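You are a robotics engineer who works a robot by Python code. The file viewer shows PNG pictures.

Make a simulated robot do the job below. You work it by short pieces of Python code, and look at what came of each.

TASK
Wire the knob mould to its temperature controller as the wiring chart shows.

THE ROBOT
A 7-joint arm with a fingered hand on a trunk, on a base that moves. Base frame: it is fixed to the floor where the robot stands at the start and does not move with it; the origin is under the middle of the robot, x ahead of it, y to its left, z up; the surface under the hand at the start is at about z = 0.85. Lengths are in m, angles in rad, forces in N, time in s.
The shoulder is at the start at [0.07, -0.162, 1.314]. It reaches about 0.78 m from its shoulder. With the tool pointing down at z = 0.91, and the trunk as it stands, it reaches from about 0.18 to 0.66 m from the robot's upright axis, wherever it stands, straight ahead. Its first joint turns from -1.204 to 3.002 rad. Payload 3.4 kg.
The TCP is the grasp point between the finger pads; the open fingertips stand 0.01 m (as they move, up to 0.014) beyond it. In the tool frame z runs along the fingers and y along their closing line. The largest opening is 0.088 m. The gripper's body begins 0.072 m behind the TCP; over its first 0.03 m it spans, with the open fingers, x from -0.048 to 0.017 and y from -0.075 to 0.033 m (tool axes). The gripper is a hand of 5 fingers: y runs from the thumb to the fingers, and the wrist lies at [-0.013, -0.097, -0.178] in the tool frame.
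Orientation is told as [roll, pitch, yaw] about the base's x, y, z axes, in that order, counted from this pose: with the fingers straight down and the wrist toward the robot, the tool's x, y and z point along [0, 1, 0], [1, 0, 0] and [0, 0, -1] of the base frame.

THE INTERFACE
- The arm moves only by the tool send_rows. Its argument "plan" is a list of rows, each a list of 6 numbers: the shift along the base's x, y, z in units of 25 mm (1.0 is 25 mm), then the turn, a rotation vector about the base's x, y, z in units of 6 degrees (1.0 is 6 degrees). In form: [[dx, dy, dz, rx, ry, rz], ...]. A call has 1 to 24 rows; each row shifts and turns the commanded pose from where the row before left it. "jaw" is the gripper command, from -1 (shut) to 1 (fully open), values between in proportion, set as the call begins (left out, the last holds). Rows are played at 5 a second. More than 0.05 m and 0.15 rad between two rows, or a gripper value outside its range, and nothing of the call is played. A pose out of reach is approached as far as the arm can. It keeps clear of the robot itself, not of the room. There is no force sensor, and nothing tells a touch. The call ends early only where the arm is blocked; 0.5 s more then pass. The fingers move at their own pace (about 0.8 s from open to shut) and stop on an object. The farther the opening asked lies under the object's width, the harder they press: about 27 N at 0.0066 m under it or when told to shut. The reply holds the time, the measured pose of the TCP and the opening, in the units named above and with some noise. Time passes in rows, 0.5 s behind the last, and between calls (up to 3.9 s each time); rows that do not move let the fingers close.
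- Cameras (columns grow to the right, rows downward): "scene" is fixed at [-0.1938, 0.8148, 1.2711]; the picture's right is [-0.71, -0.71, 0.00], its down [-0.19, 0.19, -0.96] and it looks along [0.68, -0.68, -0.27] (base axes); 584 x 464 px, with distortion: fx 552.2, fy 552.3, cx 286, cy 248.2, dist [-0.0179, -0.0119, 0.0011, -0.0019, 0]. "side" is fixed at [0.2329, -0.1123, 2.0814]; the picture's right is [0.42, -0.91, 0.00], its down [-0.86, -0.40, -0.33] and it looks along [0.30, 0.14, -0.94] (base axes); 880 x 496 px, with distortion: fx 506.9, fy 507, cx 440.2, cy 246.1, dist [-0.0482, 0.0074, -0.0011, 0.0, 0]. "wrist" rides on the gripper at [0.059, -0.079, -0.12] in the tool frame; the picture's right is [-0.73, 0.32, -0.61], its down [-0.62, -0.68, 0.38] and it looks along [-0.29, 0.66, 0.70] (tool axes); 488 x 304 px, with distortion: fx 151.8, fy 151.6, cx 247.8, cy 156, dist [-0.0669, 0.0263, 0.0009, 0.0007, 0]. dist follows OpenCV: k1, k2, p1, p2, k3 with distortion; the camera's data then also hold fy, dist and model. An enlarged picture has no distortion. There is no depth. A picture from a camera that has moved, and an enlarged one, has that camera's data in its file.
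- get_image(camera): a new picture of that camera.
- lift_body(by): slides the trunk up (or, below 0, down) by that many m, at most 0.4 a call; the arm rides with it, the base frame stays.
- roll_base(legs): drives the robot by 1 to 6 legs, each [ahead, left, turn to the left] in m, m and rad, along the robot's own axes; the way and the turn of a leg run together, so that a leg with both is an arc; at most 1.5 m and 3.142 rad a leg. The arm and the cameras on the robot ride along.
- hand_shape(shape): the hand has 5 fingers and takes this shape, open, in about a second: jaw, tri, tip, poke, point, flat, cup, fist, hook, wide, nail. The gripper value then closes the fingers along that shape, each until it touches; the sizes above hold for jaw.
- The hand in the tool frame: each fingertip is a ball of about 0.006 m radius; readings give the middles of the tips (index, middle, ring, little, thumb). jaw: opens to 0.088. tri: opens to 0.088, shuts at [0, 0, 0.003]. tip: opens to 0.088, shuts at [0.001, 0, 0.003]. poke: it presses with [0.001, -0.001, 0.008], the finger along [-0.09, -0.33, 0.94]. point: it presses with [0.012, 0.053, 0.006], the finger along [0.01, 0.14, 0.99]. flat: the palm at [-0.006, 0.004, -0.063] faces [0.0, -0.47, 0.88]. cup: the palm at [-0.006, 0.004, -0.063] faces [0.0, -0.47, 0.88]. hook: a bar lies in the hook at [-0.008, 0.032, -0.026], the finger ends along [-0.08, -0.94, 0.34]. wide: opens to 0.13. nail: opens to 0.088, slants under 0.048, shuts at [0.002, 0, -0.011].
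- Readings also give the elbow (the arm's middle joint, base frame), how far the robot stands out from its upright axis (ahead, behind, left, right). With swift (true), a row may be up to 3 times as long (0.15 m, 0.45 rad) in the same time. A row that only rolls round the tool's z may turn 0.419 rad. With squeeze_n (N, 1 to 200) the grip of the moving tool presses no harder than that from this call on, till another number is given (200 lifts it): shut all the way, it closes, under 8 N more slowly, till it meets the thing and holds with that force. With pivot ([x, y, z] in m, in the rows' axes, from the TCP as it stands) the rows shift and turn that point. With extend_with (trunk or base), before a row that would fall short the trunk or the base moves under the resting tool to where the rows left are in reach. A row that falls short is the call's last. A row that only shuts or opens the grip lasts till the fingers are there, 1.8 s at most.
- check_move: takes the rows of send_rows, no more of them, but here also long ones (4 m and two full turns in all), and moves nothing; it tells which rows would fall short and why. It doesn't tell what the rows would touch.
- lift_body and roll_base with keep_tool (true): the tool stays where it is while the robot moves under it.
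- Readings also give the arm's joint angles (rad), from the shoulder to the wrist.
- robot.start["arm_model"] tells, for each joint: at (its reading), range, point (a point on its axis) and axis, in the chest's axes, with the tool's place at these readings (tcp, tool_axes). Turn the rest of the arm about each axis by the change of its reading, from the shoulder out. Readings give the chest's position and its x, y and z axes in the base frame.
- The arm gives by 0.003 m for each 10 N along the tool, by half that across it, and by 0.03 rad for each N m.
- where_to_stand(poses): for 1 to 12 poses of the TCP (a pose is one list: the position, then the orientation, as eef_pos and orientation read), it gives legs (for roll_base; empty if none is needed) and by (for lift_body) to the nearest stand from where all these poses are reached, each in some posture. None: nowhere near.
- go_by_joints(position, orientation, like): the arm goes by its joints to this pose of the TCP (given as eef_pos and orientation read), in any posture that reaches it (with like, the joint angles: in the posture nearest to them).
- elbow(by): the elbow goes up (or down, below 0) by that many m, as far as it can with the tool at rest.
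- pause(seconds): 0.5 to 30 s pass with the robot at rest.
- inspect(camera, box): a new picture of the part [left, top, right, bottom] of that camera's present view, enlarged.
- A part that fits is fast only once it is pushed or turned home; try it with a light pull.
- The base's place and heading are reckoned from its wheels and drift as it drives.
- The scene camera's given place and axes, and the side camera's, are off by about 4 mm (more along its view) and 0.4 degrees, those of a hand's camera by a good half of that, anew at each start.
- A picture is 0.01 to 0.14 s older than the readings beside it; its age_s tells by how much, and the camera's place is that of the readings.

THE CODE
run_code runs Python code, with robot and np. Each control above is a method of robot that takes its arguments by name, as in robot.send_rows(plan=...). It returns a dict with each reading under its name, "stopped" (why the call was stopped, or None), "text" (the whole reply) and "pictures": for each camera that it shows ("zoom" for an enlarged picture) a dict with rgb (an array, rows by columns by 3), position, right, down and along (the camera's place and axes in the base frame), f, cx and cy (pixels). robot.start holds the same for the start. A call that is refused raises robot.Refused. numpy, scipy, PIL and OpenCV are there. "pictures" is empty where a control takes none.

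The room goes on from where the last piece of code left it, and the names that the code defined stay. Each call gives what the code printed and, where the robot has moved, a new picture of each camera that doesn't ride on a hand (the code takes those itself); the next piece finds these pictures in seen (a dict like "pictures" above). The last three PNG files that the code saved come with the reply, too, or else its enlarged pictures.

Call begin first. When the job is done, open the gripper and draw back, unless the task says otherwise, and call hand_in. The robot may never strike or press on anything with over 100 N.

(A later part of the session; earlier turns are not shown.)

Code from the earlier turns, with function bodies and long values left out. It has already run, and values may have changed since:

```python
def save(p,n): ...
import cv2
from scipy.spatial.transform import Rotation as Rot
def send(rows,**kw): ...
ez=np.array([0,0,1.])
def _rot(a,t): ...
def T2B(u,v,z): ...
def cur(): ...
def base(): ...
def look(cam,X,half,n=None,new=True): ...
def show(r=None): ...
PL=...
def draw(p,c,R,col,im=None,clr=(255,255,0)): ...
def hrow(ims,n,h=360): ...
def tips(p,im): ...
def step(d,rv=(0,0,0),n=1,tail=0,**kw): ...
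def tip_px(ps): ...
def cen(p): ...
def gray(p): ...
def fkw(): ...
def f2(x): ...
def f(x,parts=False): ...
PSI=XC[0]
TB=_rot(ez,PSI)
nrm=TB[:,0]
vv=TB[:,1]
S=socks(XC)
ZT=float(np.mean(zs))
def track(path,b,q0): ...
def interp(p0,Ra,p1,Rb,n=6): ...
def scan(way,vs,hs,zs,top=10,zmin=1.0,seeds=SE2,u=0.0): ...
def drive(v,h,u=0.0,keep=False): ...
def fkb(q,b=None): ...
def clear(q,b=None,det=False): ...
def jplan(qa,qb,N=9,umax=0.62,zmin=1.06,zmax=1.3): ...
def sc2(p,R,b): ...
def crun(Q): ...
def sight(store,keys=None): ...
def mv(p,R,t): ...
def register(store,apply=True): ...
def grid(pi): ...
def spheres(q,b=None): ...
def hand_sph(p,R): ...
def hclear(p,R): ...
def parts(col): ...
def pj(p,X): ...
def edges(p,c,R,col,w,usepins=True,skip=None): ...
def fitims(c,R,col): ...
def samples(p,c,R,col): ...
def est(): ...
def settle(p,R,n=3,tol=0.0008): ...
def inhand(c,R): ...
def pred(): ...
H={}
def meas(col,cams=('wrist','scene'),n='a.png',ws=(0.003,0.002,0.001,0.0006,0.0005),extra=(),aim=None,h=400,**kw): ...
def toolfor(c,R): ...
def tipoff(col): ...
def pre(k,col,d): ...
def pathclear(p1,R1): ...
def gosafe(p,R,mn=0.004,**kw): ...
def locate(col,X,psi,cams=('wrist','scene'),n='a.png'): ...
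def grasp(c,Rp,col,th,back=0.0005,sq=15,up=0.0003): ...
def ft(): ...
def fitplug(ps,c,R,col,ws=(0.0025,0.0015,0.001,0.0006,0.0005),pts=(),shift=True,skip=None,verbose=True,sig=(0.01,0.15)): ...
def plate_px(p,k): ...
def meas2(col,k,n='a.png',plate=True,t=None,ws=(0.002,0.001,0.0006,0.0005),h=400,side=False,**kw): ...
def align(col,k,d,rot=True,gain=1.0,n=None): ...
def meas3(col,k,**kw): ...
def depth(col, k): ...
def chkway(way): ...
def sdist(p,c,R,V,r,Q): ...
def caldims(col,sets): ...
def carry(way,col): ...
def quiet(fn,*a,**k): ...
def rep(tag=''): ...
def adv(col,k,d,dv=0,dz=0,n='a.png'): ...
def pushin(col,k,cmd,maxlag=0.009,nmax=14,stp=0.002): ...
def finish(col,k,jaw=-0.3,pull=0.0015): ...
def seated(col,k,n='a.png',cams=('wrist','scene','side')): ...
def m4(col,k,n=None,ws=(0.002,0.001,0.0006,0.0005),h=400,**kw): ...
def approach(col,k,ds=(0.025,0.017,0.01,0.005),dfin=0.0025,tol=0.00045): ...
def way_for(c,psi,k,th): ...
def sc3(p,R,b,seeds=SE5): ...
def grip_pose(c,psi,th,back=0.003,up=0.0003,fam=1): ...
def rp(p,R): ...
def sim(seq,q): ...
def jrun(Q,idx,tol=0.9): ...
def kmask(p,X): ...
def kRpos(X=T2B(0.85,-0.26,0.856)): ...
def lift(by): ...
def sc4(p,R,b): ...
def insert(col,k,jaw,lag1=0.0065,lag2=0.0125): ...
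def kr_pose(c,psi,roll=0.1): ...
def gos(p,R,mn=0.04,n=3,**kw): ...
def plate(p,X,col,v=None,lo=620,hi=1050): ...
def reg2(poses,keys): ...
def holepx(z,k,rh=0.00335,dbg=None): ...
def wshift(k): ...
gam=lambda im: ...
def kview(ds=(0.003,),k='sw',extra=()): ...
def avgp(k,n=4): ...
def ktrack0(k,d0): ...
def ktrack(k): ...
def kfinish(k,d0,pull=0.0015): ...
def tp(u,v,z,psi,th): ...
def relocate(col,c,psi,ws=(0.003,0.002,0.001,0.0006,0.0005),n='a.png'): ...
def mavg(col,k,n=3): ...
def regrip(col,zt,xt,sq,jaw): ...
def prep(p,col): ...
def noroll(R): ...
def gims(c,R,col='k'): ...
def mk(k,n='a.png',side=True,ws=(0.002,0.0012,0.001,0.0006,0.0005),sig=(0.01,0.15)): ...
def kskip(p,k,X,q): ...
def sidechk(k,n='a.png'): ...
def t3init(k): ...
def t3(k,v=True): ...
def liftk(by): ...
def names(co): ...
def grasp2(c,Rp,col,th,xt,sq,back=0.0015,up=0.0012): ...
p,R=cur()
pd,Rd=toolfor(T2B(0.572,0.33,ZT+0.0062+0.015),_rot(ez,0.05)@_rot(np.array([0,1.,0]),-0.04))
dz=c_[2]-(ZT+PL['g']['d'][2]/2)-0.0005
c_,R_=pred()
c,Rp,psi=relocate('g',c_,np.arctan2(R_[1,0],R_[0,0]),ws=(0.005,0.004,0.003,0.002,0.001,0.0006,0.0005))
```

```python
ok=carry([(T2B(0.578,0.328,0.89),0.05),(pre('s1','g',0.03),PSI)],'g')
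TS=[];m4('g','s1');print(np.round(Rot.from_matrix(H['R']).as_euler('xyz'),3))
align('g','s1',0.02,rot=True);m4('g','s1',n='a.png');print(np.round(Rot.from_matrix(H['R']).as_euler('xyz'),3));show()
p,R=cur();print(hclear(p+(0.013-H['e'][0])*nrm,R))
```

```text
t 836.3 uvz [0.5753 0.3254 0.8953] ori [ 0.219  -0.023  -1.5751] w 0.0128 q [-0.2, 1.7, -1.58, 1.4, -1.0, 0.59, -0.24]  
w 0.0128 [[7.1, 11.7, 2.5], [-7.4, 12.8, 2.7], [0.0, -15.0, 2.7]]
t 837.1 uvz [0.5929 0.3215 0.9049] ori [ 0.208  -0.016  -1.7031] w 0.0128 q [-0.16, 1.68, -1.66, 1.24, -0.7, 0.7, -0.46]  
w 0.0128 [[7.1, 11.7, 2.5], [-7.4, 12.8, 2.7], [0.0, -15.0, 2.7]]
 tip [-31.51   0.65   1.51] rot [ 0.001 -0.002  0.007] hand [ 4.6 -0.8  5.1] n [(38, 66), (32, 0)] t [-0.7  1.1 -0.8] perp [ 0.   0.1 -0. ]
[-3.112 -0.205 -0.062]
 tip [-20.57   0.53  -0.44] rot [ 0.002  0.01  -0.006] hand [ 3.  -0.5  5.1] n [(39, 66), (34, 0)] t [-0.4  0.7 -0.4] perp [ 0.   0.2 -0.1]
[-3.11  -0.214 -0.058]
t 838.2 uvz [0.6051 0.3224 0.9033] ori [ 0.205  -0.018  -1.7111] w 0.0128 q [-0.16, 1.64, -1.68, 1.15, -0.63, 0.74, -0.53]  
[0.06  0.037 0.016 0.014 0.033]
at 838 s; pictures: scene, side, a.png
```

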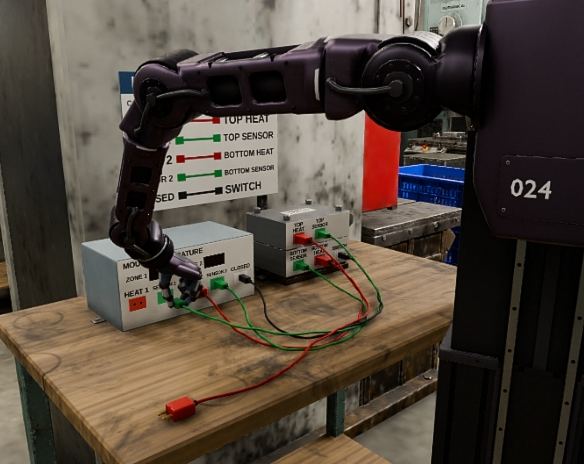

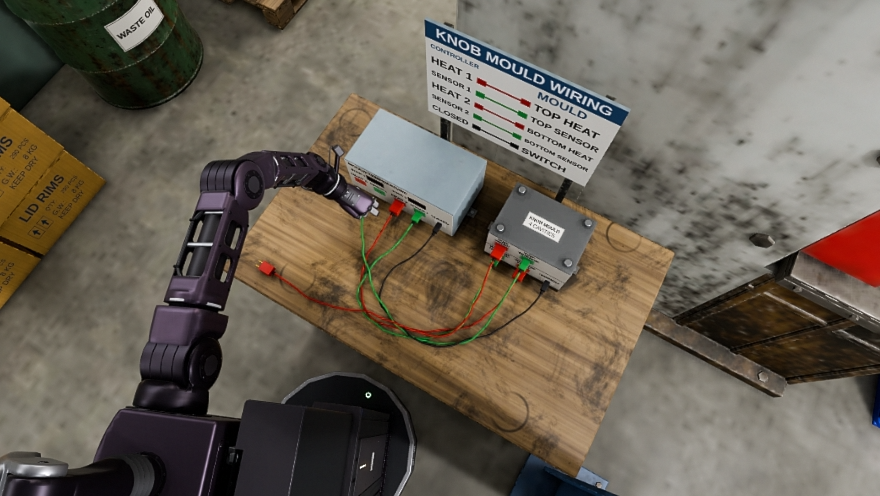

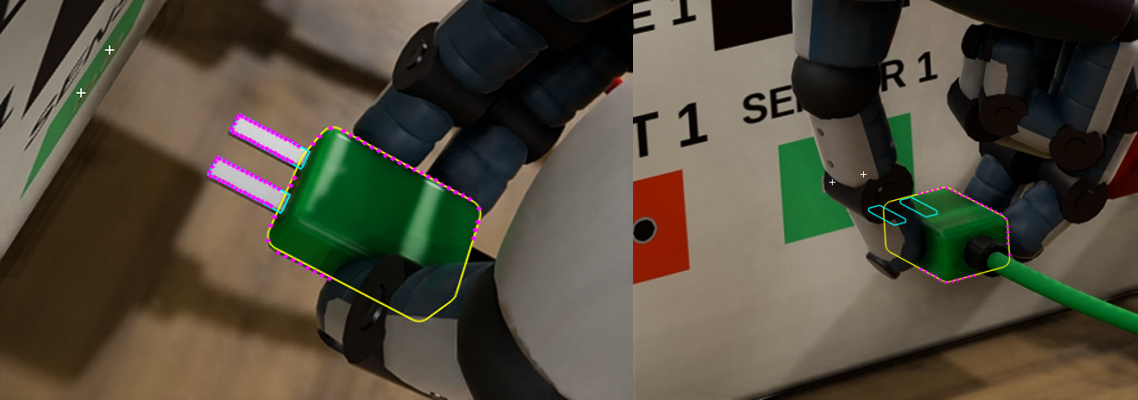

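```python
tpl=t3init('s1');t3('s1')
for d_ in(0.011,0.005):
    e=H['e'];step(TB@(np.array([-d_,0,0])-e),n=2,tail=2);e=t3('s1').copy()
    if d_>0.01:m4('g','s1');H['e']=e
for i in range(4):
    e=H['e'];step(TB@((np.array([-0.002,0,0])-e)*0.75),tail=2);e=t3('s1').copy()
    if np.abs(e[1:]).max()<0.0004:break
m4('g','s1',n='a.png');e2=H['e'].copy();H['e']=e
hrow(tpl+[look('side',S['s1'],9)['rgb'][:,200:680]],'c.png',300)
```

```text
tip [-20.57   0.53  -0.44] res [-0. -0.  0.  0.] [0.99, 1.0] tcp [-50.   -0.2   4.7]
tip [-11.19  -2.16   0.25] res [-0.51 -0.22  0.19  0.53] [0.95, 0.93] tcp [-41.   -2.8   6.5]
 tip [-11.6   -0.36  -0.78] rot [-0.043  0.033  0.037] hand [ 2.8 -1.   6.5] n [(39, 66), (32, 6)] t None perp [-0.1 -0.3  0.2]
tip [-4.64 -0.4   0.24] res [-0.33 -0.14  0.12  0.34] [0.94, 0.88] tcp [-33.3  -0.4   6. ]
tip [-2.33  1.31  0.23] res [ 0.05  0.02 -0.02 -0.05] [0.95, 0.84] tcp [-31.3  -0.6   6.3]
tip [-2.32  1.21  0.26] res [-0.02 -0.01  0.01  0.02] [0.95, 0.83] tcp [-31.3  -0.7   6.4]
tip [-2.35 -0.74 -1.26] res [-0.36 -0.15  0.13  0.37] [0.95, 0.87] tcp [-30.6  -2.4   4.1]
tip [-2.36  0.28 -0.06] res [-0.47 -0.2   0.17  0.48] [0.95, 0.85] tcp [-30.6   0.2   6.4]
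 tip [-1.58  1.71 -0.87] rot [-0.048  0.018  0.053] hand [2.5 0.5 6.8] n [(34, 0), (26, 7)] t None perp [-0.2 -0.7  0.4]
at 844 s; pictures: scene, side, a.png, c.png
```

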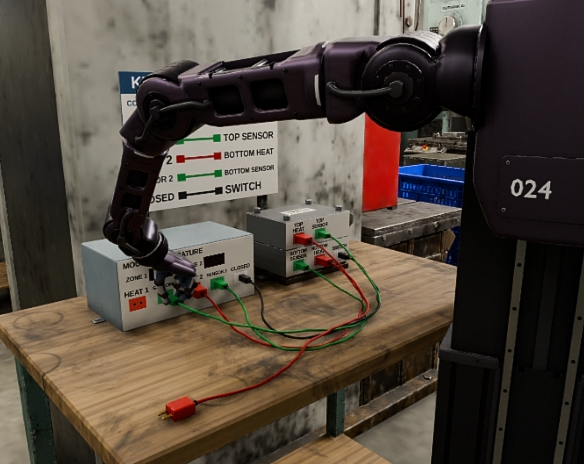

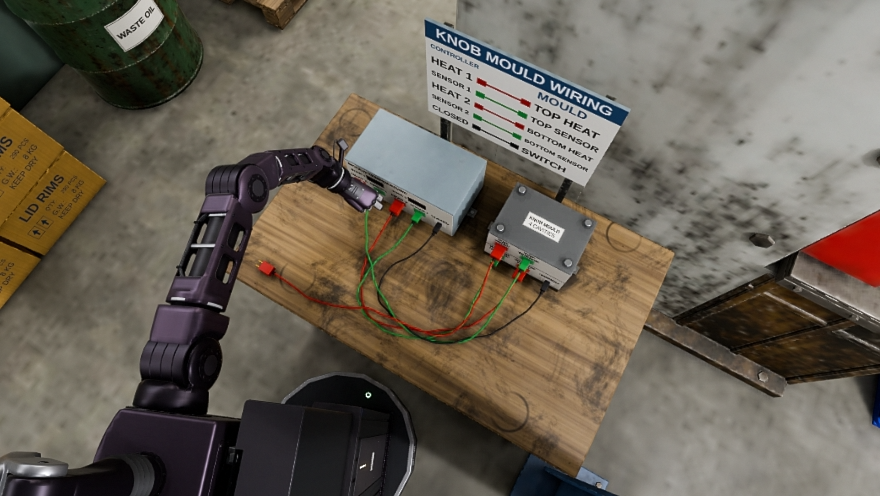

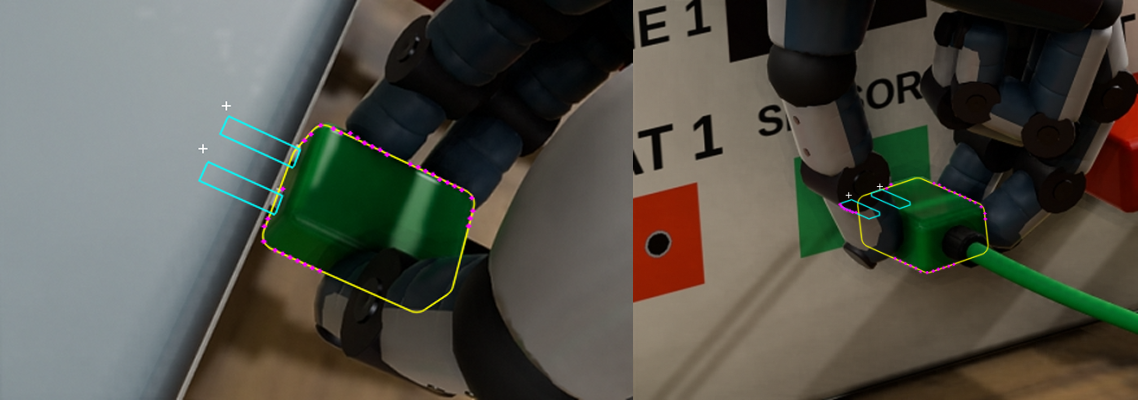

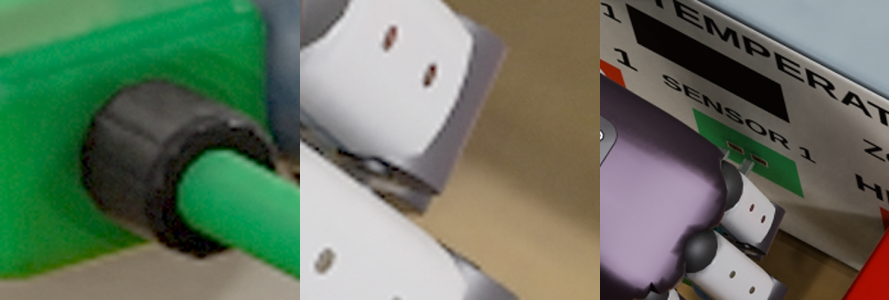

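```python
def sidetips(col,k,n='c.png',ov=True):
    z=look('side',S[k]-0.004*nrm,6);z['rgb']=gam(z['rgb']);uv=pj(z,S[k]-0.003*nrm)[0].astype(int)
    sl=(slice(uv[1]-60,uv[1]+60),slice(uv[0]-75,uv[0]+75))
    im=draw(z,H['c'],H['Rw'],col)
    for sy in(-1,1):
        q=pj(z,S[k]+vv*sy*PL[col]['py'])[0];cv2.drawMarker(im,(int(round(q[0])),int(round(q[1]))),(255,255,255),cv2.MARKER_CROSS,3,1)
    hrow([cv2.resize(a[sl],None,fx=5,fy=5,interpolation=cv2.INTER_CUBIC) for a in(z['rgb'],im)],n,600)
    print('px/mm',pj(z,S[k])[1]/1000*5,'v dir',(pj(z,S[k]+0.001*vv)[0]-pj(z,S[k])[0])*5,'u dir',(pj(z,S[k]+0.001*nrm)[0]-pj(z,S[k])[0])*5,'z dir',(pj(z,S[k]+0.001*ez)[0]-pj(z,S[k])[0])*5)
sidetips('g','s1')
```

```text
px/mm 29.22543962436123 v dir [-24.8202 -13.1001] u dir [ 15.4576 -23.0587] z dir [ -3.3503 -12.6807]
at 844 s; pictures: c.png
```

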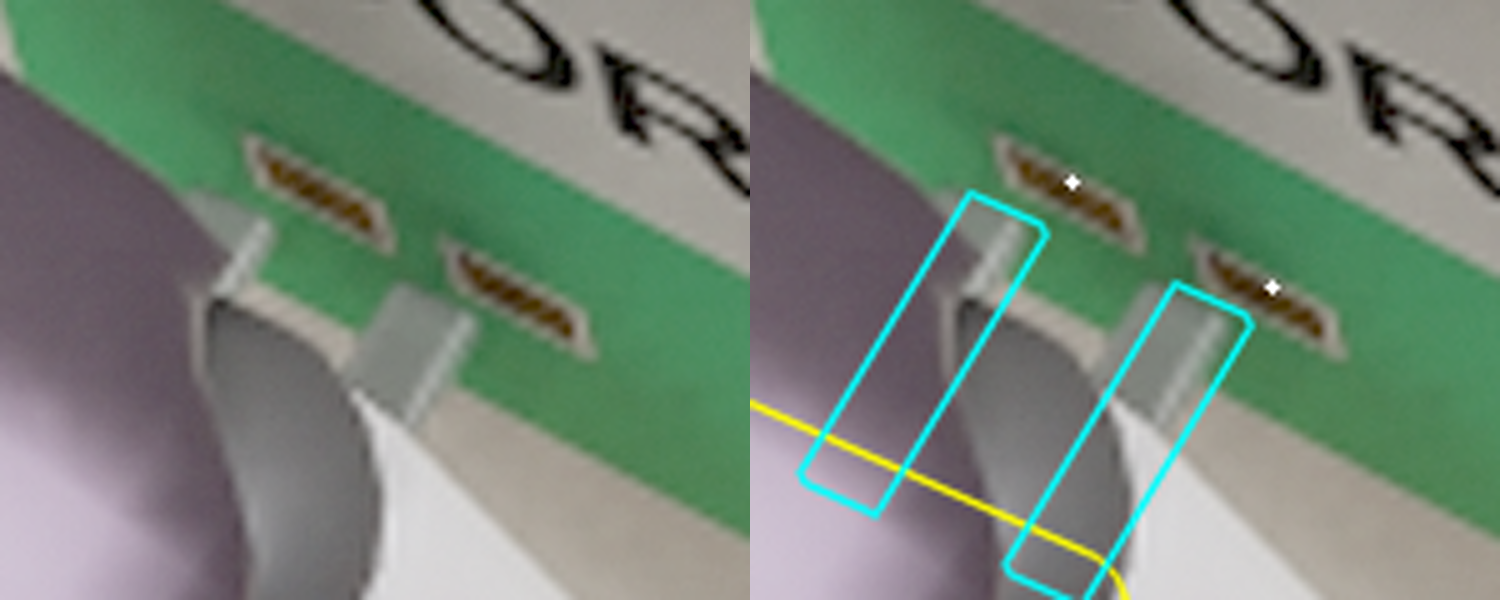

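```python
H['c']=H['c']+0.0007*vv
align('g','s1',0.002,rot=True)
m4('g','s1',n='a.png');show();ft();print(np.round(Rot.from_matrix(H['R']).as_euler('xyz'),3))
sidetips('g','s1')
```

```text
tip [-2.2  -0.73  1.39] rot [ 0.031 -0.044 -0.016] hand [ 2.9 -2.   5.6] n [(31, 0), (27, 0)] t None perp [-0.3 -1.2  0.7]
t 844.2 uvz [0.6233 0.3197 0.9042] ori [ 0.227   0.032  -1.7701] w 0.0132 q [-0.18, 1.6, -1.73, 1.03, -0.44, 0.76, -0.64]  
w 0.0132 [[7.1, 11.7, 2.5], [-7.3, 12.6, 2.6], [-1.0, -15.4, 2.3]]
[-3.118 -0.186 -0.108]
px/mm 29.22543962436123 v dir [-24.8202 -13.1001] u dir [ 15.4576 -23.0587] z dir [ -3.3503 -12.6807]
at 844 s; pictures: scene, side, a.png, c.png
```

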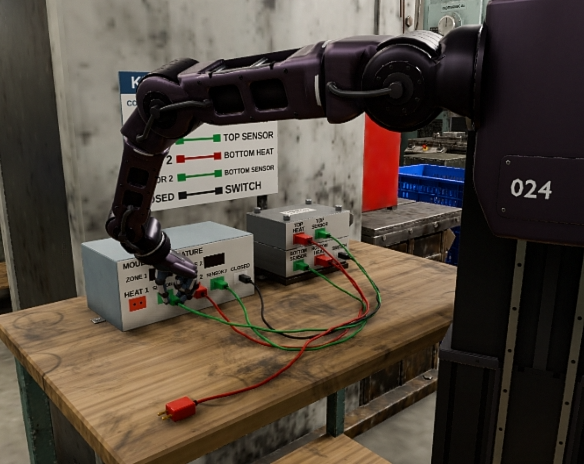

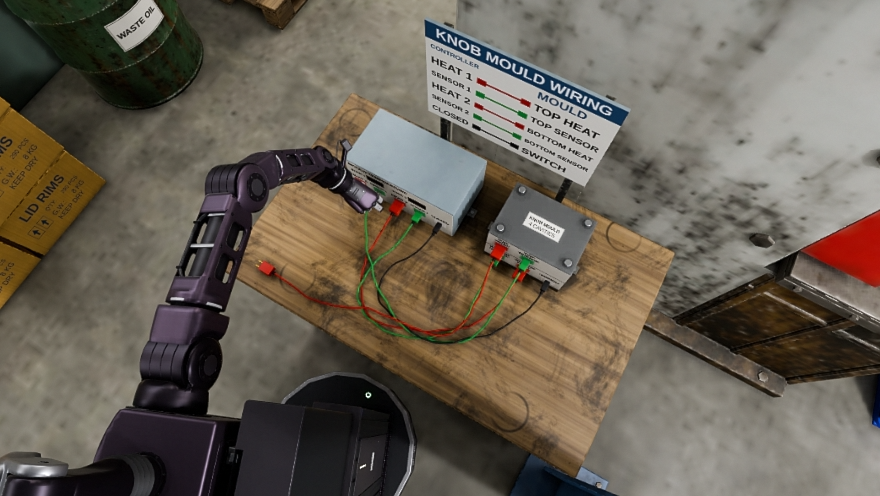

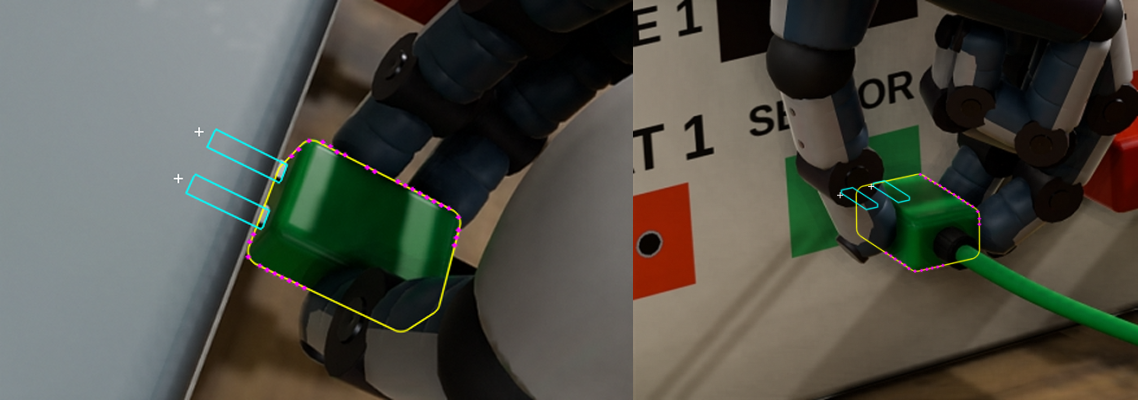

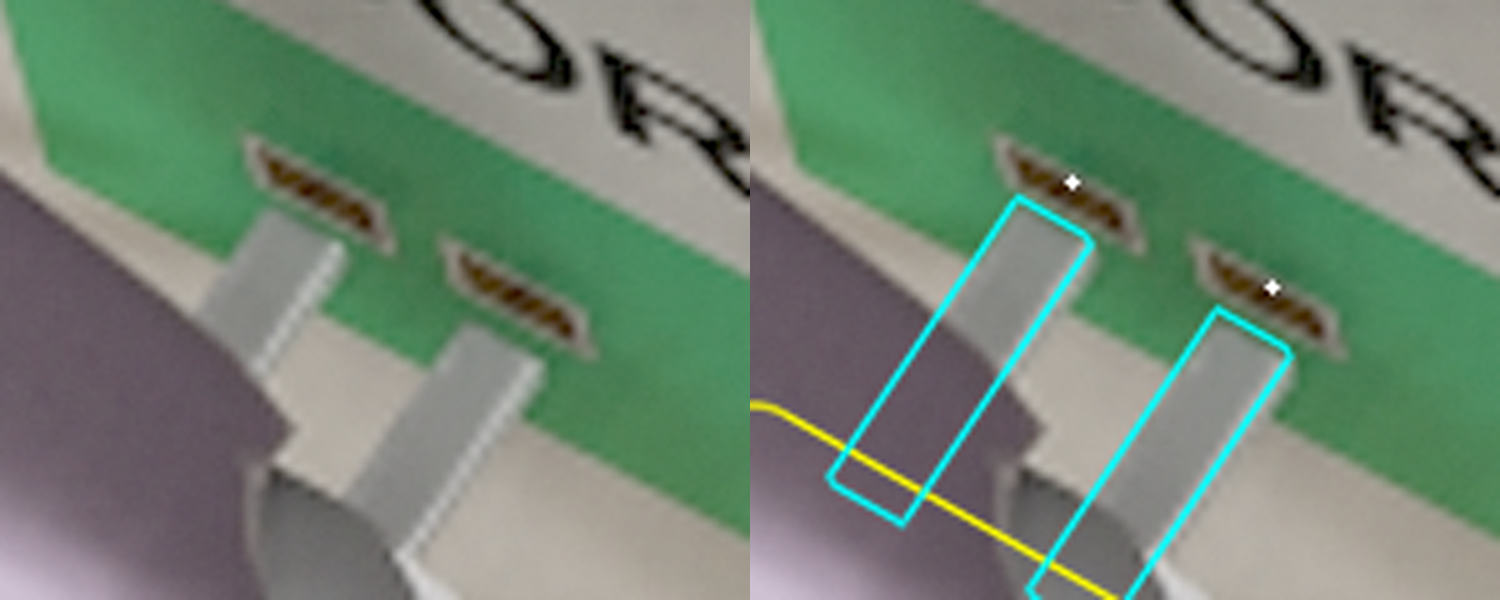

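```python
step(TB@np.array([0.0012,0.0007,-0.0009]),tail=2)
m4('g','s1',n='a.png');ft()
sidetips('g','s1')
```

```text
tip [-1.29  4.11  7.06] rot [ 0.088 -0.229  0.108] hand [ 3.4 -1.7  3.9] n [(27, 0), (26, 7)] t None perp [-0.2 -0.8  0.5]
w 0.0132 [[7.1, 11.7, 2.5], [-7.3, 12.6, 2.6], [-0.2, -15.1, 1.5]]
px/mm 29.22543962436123 v dir [-24.8202 -13.1001] u dir [ 15.4576 -23.0587] z dir [ -3.3503 -12.6807]
at 845 s; pictures: scene, side, a.png, c.png
```

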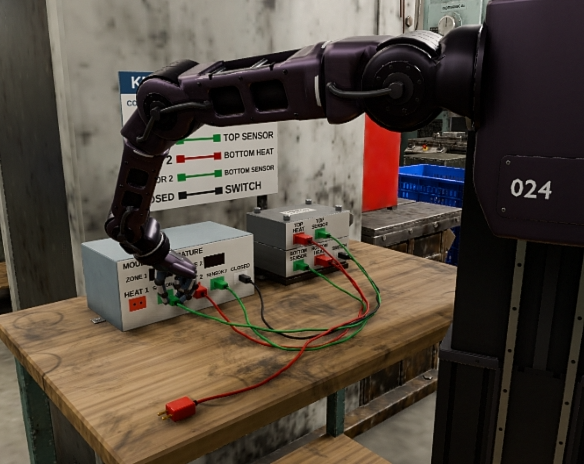

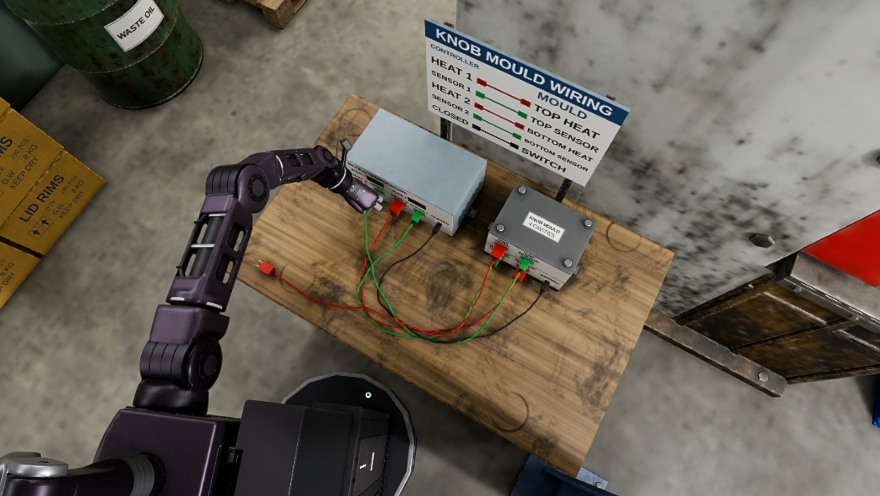

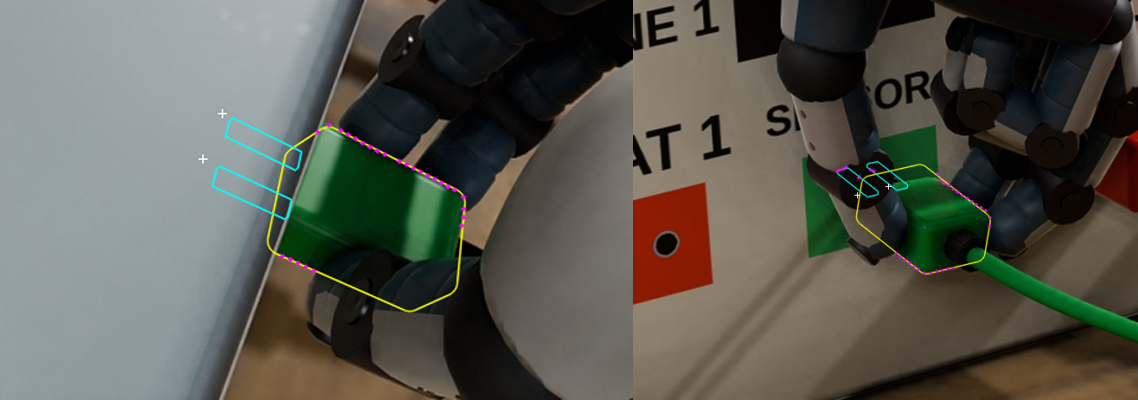

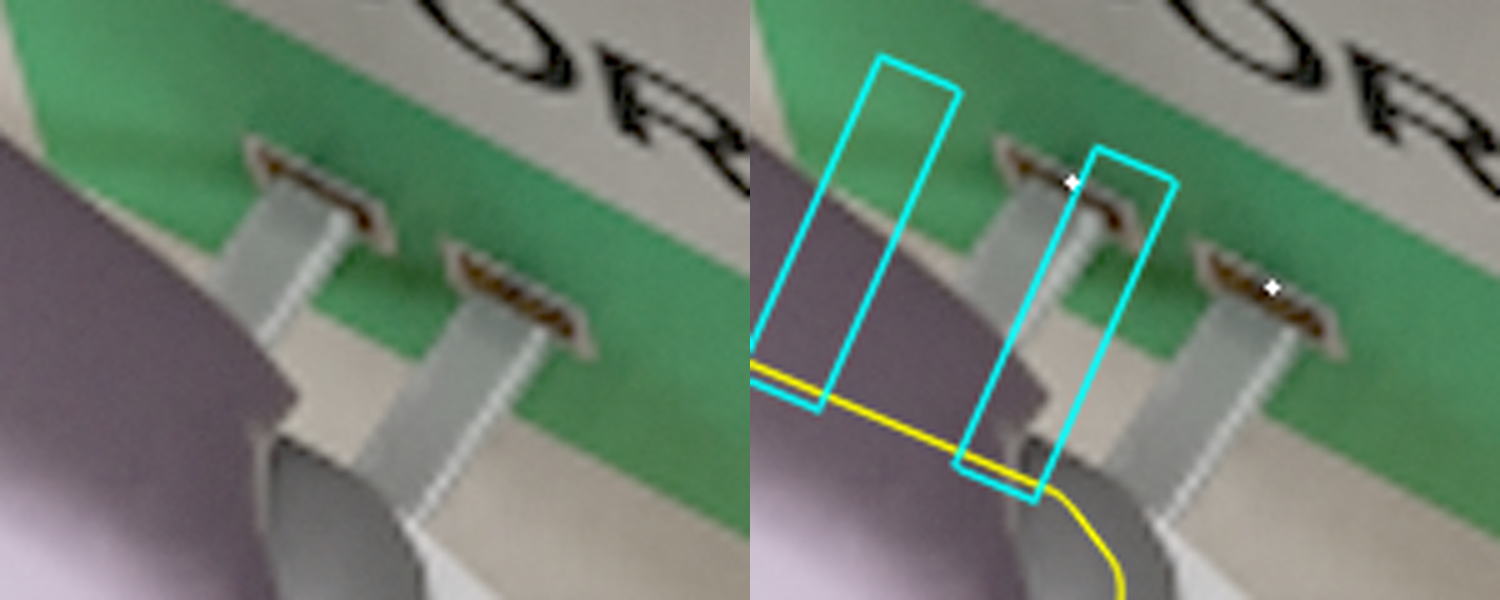

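```python
H['e']=np.array([-0.0006,0,0.0])
d=pushin('g','s1',-0.0006,maxlag=0.0055,nmax=6)
z=look('side',S['s1']-0.004*nrm,6);hrow([gam(z['rgb'])[120:380,280:600]],'c.png',520)
```

```text
cmd 1.4 depth 0.31 tcp [-29.   -0.7   4.7] fy [ 11.7  12.6 -15.1]
cmd 3.4 depth 3.3 tcp [-27.4  -0.3   4. ] fy [ 10.3  11.7 -14.1]
cmd 5.4 depth 4.95 tcp [-26.5  -0.2   4.5] fy [ 11.   11.7 -14.1]
cmd 7.4 depth 7.11 tcp [-23.   -0.4   5.2] fy [ 11.   11.7 -14.1]
cmd 9.4 depth 7.14 tcp [-22.9   0.1   4.4] fy [ 11.   11.7 -14.1]
cmd 11.4 depth 7.18 tcp [-20.8  -1.5   5.1] fy [ 10.   11.7 -13.6]
at 850 s; pictures: scene, side, a.png, c.png
```

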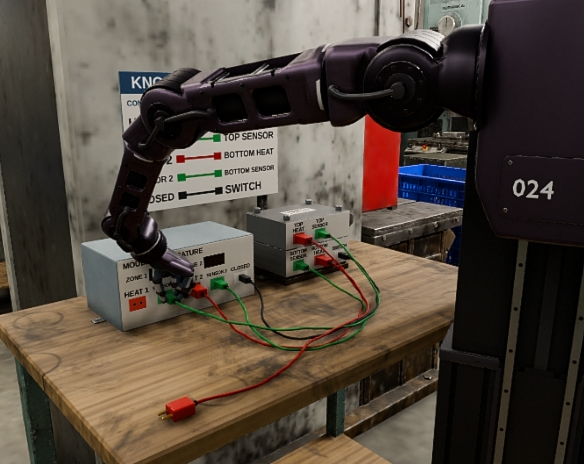

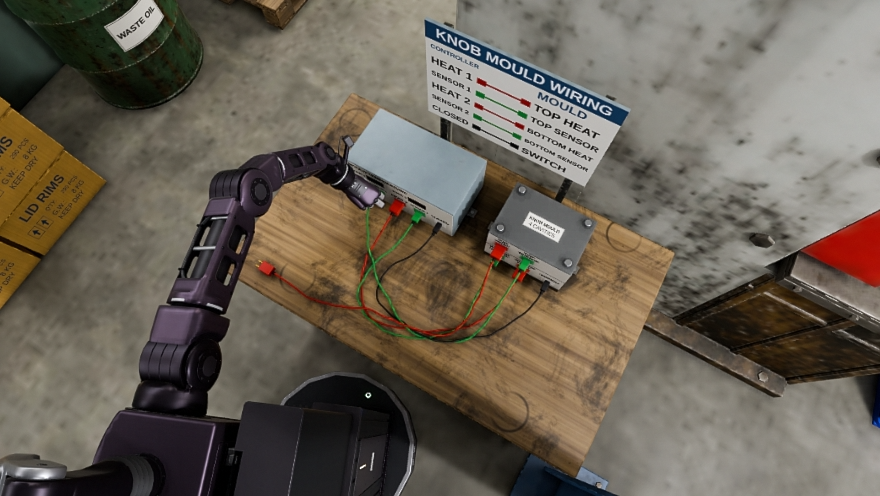

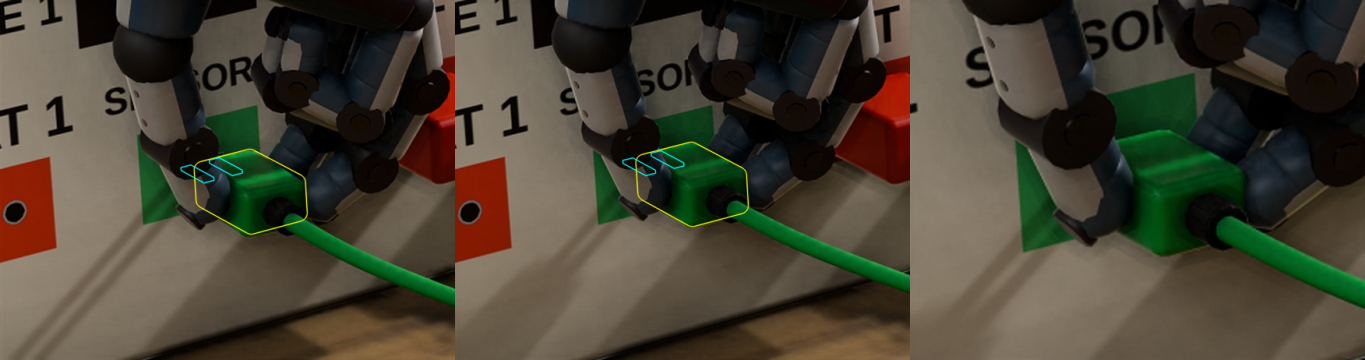

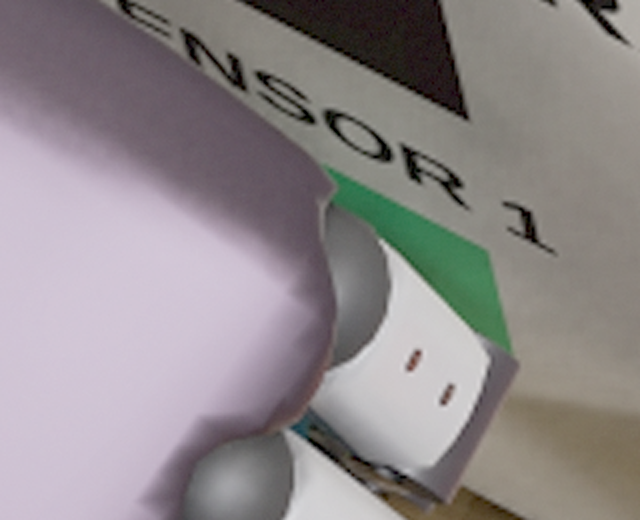

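```python
send([[0]*6]*2,jaw=-1,squeeze_n=15);ft()
d=pushin('g','s1',H['cmd'],maxlag=0.0115)
if d>PL['g']['pl']-0.0006:finish('g','s1',jaw=-0.3)
```

```text
w 0.0129 [[6.7, 9.6, 2.8], [-7.1, 11.7, 3.4], [-1.5, -13.1, 2.1]]
cmd 13.4 depth 7.58 tcp [-19.7  -1.1   5.3] fy [  9.6  11.7 -13.7]
cmd 15.4 depth 11.04 tcp [-17.3  -1.3   6.4] fy [  9.6  11.7 -13.9]
cmd 17.4 depth 12.85 tcp [-15.   -0.7   4.2] fy [  9.6  11.8 -13.9]
push 18.9 13.06
push 20.4 12.57
after light pull 13.29 [-0.0167 -0.001   0.0049]
t 860.7 uvz [0.5632 0.3238 0.95  ] ori [ 0.227   0.031  -1.7711] w 0.0304 q [-0.28, 1.87, -1.58, 1.52, -0.65, 0.59, -0.39]  
s1 gap/offset mm [-0.14  0.63  0.03] rot [-0.006 -0.009 -0.035] [46, 22, 41]
at 861 s; pictures: scene, side, a.png
```

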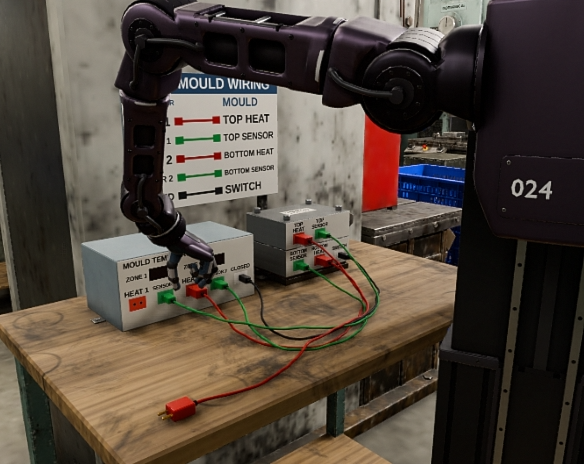

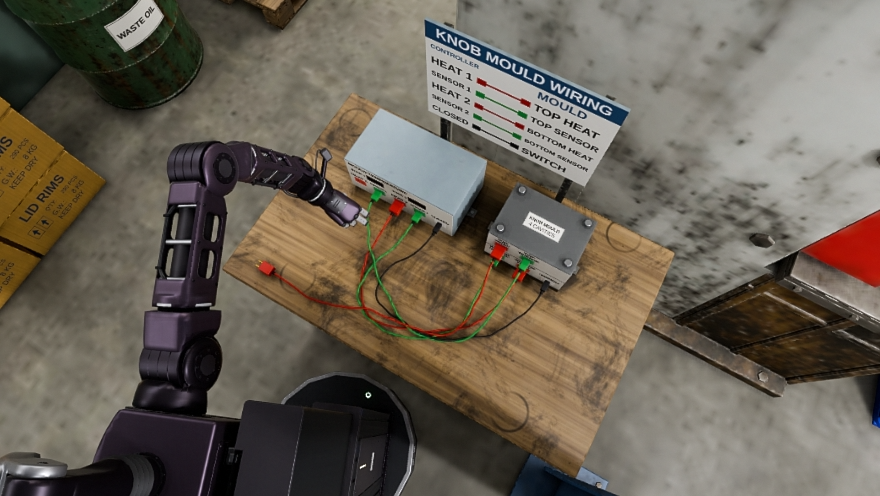

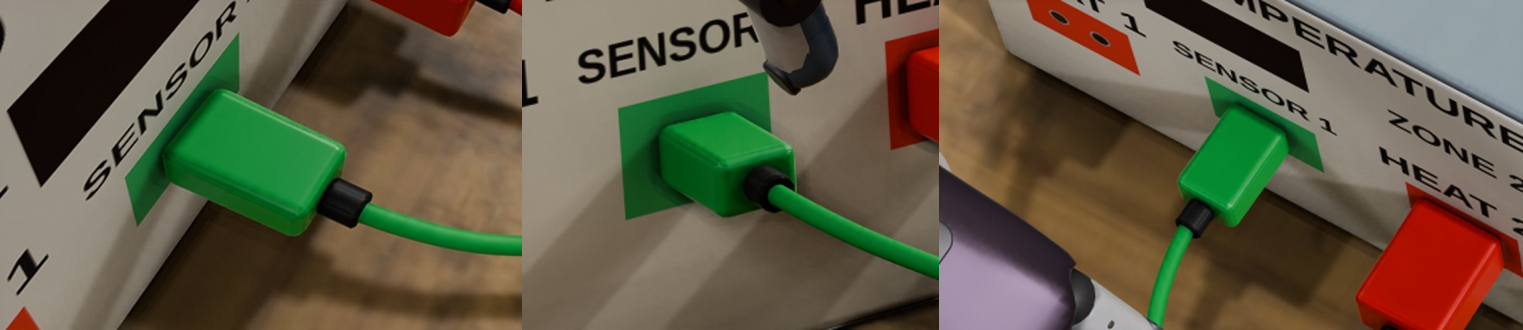

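```python
r2L=locate('r',T2B(0.345,0.471,0),1.48,cams=('side','scene'),n='b.png')
ok=gos(*tp(0.51,0.37,0.97,0.3,0.25),jaw=0.05)
liftk(1.41-base()[3]);show()
ok=gos(*tp(0.44,0.42,0.96,1.0,0.28))
drive(-0.04,1.9,u=-0.005,keep=True);show()
reg2([tp(0.46,0.41,0.95,0.9,0.28),tp(0.46,0.35,0.94,0.8,0.28),tp(0.42,0.36,0.93,0.9,0.28),tp(0.43,0.44,0.94,1.05,0.28)],['h1']);show()
```

```text
plug uvz [0.3446 0.4715 0.8583] psi 1.468 rms 0.08
plug uvz [0.3448 0.4719 0.8578] rpy [0.029 0.011 1.536] n [(79, 52), (76, 67)] med 0.086 along 0.0 perp [0. 0. 0.]
t 864.2 uvz [0.5097 0.3683 0.9701] ori [ 0.245   0.003  -1.2781] w 0.0457 q [-0.78, 2.12, -1.18, 1.96, -1.61, 0.24, 0.39]  
clear 0.147 elbow [0.3256 0.512  1.3788]
t 866.7 uvz [0.51   0.3676 0.9691] ori [ 0.245   0.003  -1.2761] w 0.0457 q [-0.76, 1.66, -0.86, 1.65, -1.82, 0.63, 0.44]  
t 869.8 uvz [0.4409 0.4203 0.9596] ori [ 0.279   0.006  -0.5681] w 0.0457 q [-0.71, 1.57, -0.79, 1.95, -2.69, 1.06, 0.61]  
clear 0.147 elbow [0.3961 0.4316 1.3846]
base uv [-0.0039 -0.0473  0.    ] (np.float64(1.9023582683471303), np.float64(1.4122165006399836))
t 874.7 uvz [0.4443 0.4112 0.9599] ori [ 0.279   0.004  -0.5701] w 0.0457 q [-0.13, 1.24, -0.5, 1.36, -2.44, 1.34, -0.34]  
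[('h1', 817)]
[('h1', 826)]
[('h1', 823)]
[('h1', 826)]
drift uvz [-0.0004 -0.0028  0.0018] yaw 0.0 rms 0.64 4
t 878.5 uvz [0.43   0.4385 0.9412] ori [ 0.272  -0.003  -0.5191] w 0.0457 q [0.18, 1.17, -0.8, 1.2, -2.45, 1.28, -0.4]
at 878 s; pictures: scene, side, b.png
```

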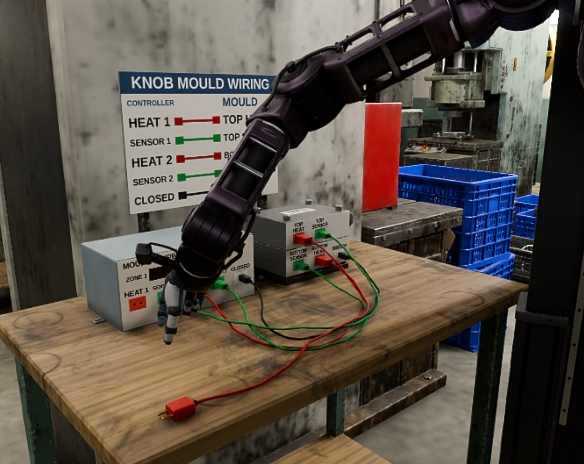

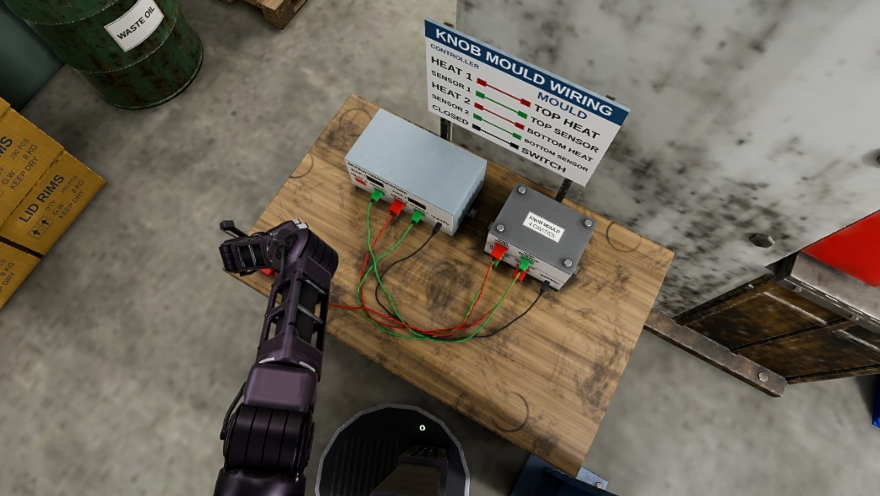

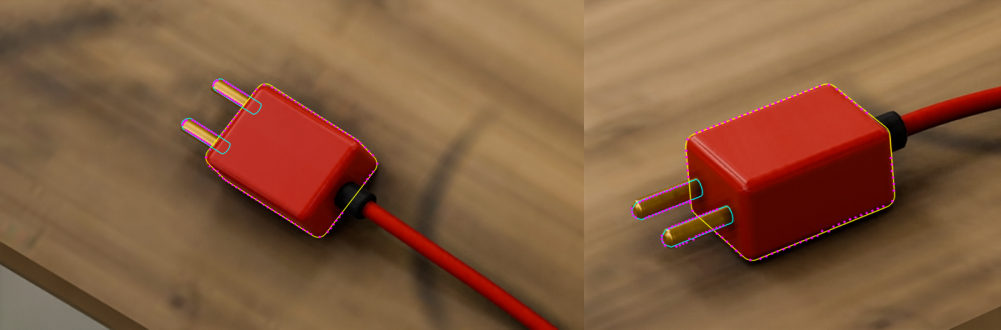

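```python
c,Rp,psi=r2L
p,R=grip_pose(c,psi,0.3,0.002,0.035)
if chkway([(p+[0,0,0.02],R),(p-[0,0,0.036],R),tp(0.39,0.46,0.91,1.2,0.3),tp(0.45,0.43,0.915,0.85,0.3)]):
    gos(p+[0,0,0.02],R,jaw=0.05);gosafe(p,R);show()
    c,Rp,psi=relocate('r',c,psi,ws=(0.004,0.003,0.002,0.0015,0.001,0.0006,0.0005))
```

```text
n/leg 6 every row is in reach
t 881.0 uvz [0.3445 0.4696 0.9173] ori [ 0.303   0.001  -0.1141] w 0.0457 q [0.22, 1.09, -0.9, 1.34, -2.72, 1.21, -0.45]  
clear 0.106 elbow [0.3329 0.2397 1.2549]
t 881.6 uvz [0.3471 0.4684 0.8956] ori [ 0.297  -0.002  -0.1161] w 0.0457 q [0.23, 1.03, -0.92, 1.24, -2.74, 1.17, -0.46]  
plug uvz [0.3422 0.4734 0.8596] rpy [ 0.044 -0.01   1.558] n [(59, 72), (75, 67)] med 0.044 along -1.5 perp [0.4 0.7 0.1]
at 882 s; pictures: scene, side, a.png
```

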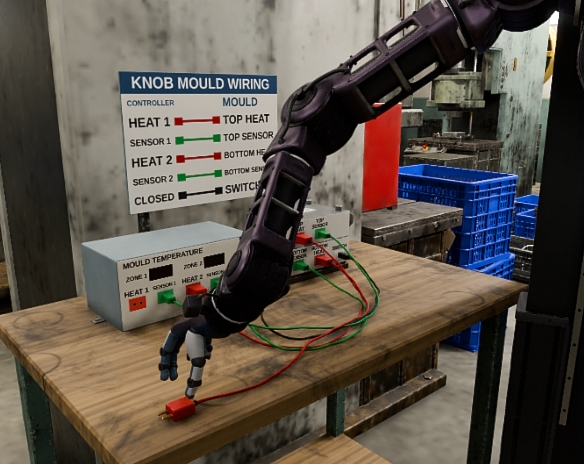

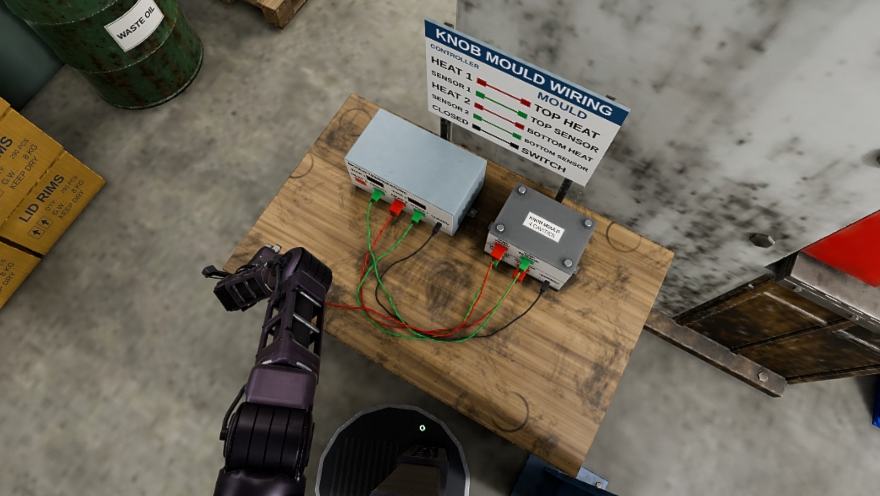

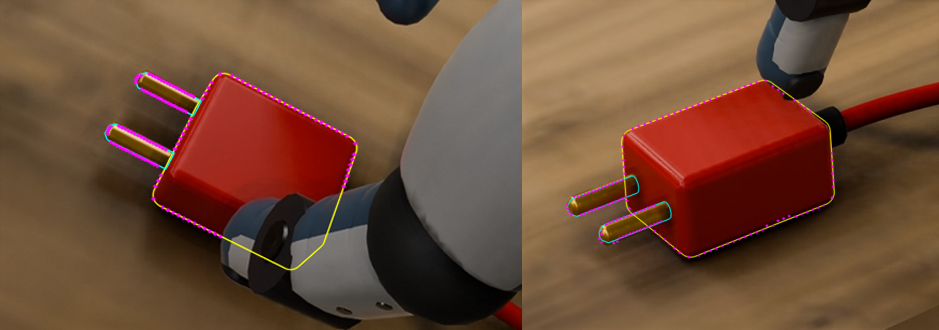

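```python
ims=grasp2(c,Rp,'r',0.3,[0.0022,-0.0006,0.0043],12,back=0.002,up=0.0008)
print(np.round(H['x']*1000,1))
if np.abs(H['x']-[0.0022,-0.0006,0.0043]).max()<0.0025:
    send([[0]*6]*2,jaw=-1,squeeze_n=12);ft()
    step([0,0,0.010],n=2,tail=2);ft();meas('r',n=None)
    robot.pause(seconds=3);send([[0]*6]);ft()
    meas('r')
else:hrow(ims,'a.png',380)
```

```text
settle err [ 0.9 -1.6 -0.6]
in hand [-3.4  4.6  6.7] [-3.113 -0.294 -0.001]
in hand [ 1.5 -0.1  6. ] [-3.11  -0.302  0.008]
in hand [ 0.8 -0.9  6.4] [-3.106 -0.303  0.008]
t 886.5 uvz [0.3456 0.4679 0.8631] ori [ 0.304  -0.001  -0.0881] w 0.0451 q [0.27, 0.93, -0.98, 1.05, -2.78, 1.04, -0.46]  
[ 0.8 -0.9  6.4]
w 0.0222 [[7.5, 16.7, 3.8], [-6.6, 14.7, 2.5], [0.3, -22.5, 2.9]]
w 0.0185 [[8.1, 13.9, 3.4], [-6.6, 14.7, 2.5], [-0.1, -19.9, 2.3]]
plug uvz [0.346  0.4718 0.8636] rpy [0.03  0.021 1.575] n [(54, 72), (53, 67)] med 0.054 along 3.2 perp [0.2 0.3 0.1]
in hand [ 2.3 -0.5  5.8] [-3.111 -0.317 -0.016]
w 0.0185 [[8.1, 13.9, 3.4], [-6.6, 14.7, 2.5], [-0.1, -19.9, 2.3]]
plug uvz [0.3459 0.4717 0.8636] rpy [0.031 0.016 1.575] n [(56, 72), (55, 67)] med 0.087 along 3.3 perp [0.2 0.2 0.1]
in hand [ 2.3 -0.6  5.7] [-3.11  -0.312 -0.017]
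at 893 s; pictures: scene, side, a.png
```

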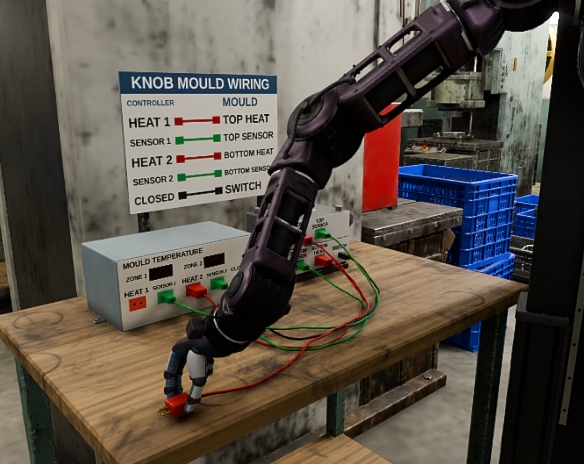

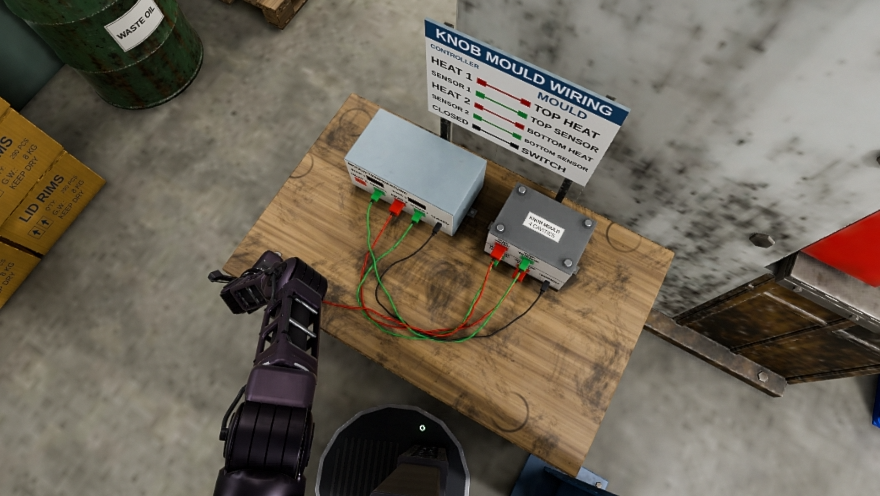

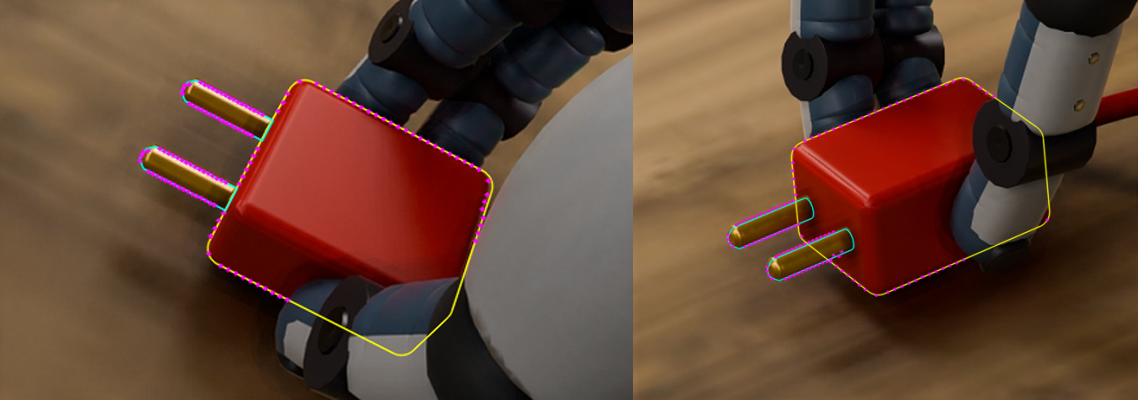

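```python
w1=[(T2B(0.385,0.46,0.905),1.2),(T2B(0.45,0.43,0.915),0.85)]
if chkway([toolfor(c_,_rot(ez,s_)) for c_,s_ in w1]) and carry(w1,'r'):
    Hx=H['x'].copy()
    drive(0.18,1.92,u=-0.003,keep=True);show();ft()
    liftk(1.30-base()[3]);show();ft()
    meas('r')
```

```text
n/leg 12 every row is in reach
t 894.1 uvz [0.3844 0.4557 0.9127] ori [ 0.313  -0.023  -0.3861] w 0.019 q [0.31, 1.07, -1.0, 1.18, -2.58, 1.25, -0.32]  
w 0.019 [[8.1, 13.9, 3.4], [-7.0, 14.2, 1.9], [-0.1, -19.9, 2.3]]
t 895.7 uvz [0.4487 0.4257 0.9189] ori [ 0.312  -0.028  -0.7421] w 0.019 q [0.33, 1.07, -0.98, 0.95, -2.36, 1.27, -0.29]  
w 0.019 [[8.1, 13.9, 3.4], [-7.0, 14.2, 1.9], [-0.1, -19.9, 2.3]]
base uv [-0.0013  0.1724  0.    ] (np.float64(1.924153193669776), np.float64(1.414574086174678))
t 901.3 uvz [0.4452 0.4275 0.9191] ori [ 0.313  -0.031  -0.7331] w 0.0189 q [-0.26, 1.39, -1.15, 1.73, -2.53, 1.09, 0.56]  
w 0.0189 [[8.1, 13.9, 3.4], [-7.0, 14.2, 1.9], [-0.1, -19.9, 2.3]]
t 903.6 uvz [0.4452 0.4275 0.9194] ori [ 0.313  -0.031  -0.7331] w 0.019 q [-0.28, 1.79, -1.21, 2.13, -2.48, 1.04, 0.7]  
w 0.019 [[8.1, 13.9, 3.4], [-8.1, 14.1, 1.2], [-0.1, -19.9, 2.3]]
plug uvz [0.4468 0.4328 0.915 ] rpy [-0.006  0.029  0.907] n [(56, 68), (49, 65)] med 0.106 along -2.1 perp [ 0.2  0.5 -0.1]
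in hand [ 3.6 -2.2  5.7] [-3.119 -0.342  0.008]
at 904 s; pictures: scene, side, a.png
```

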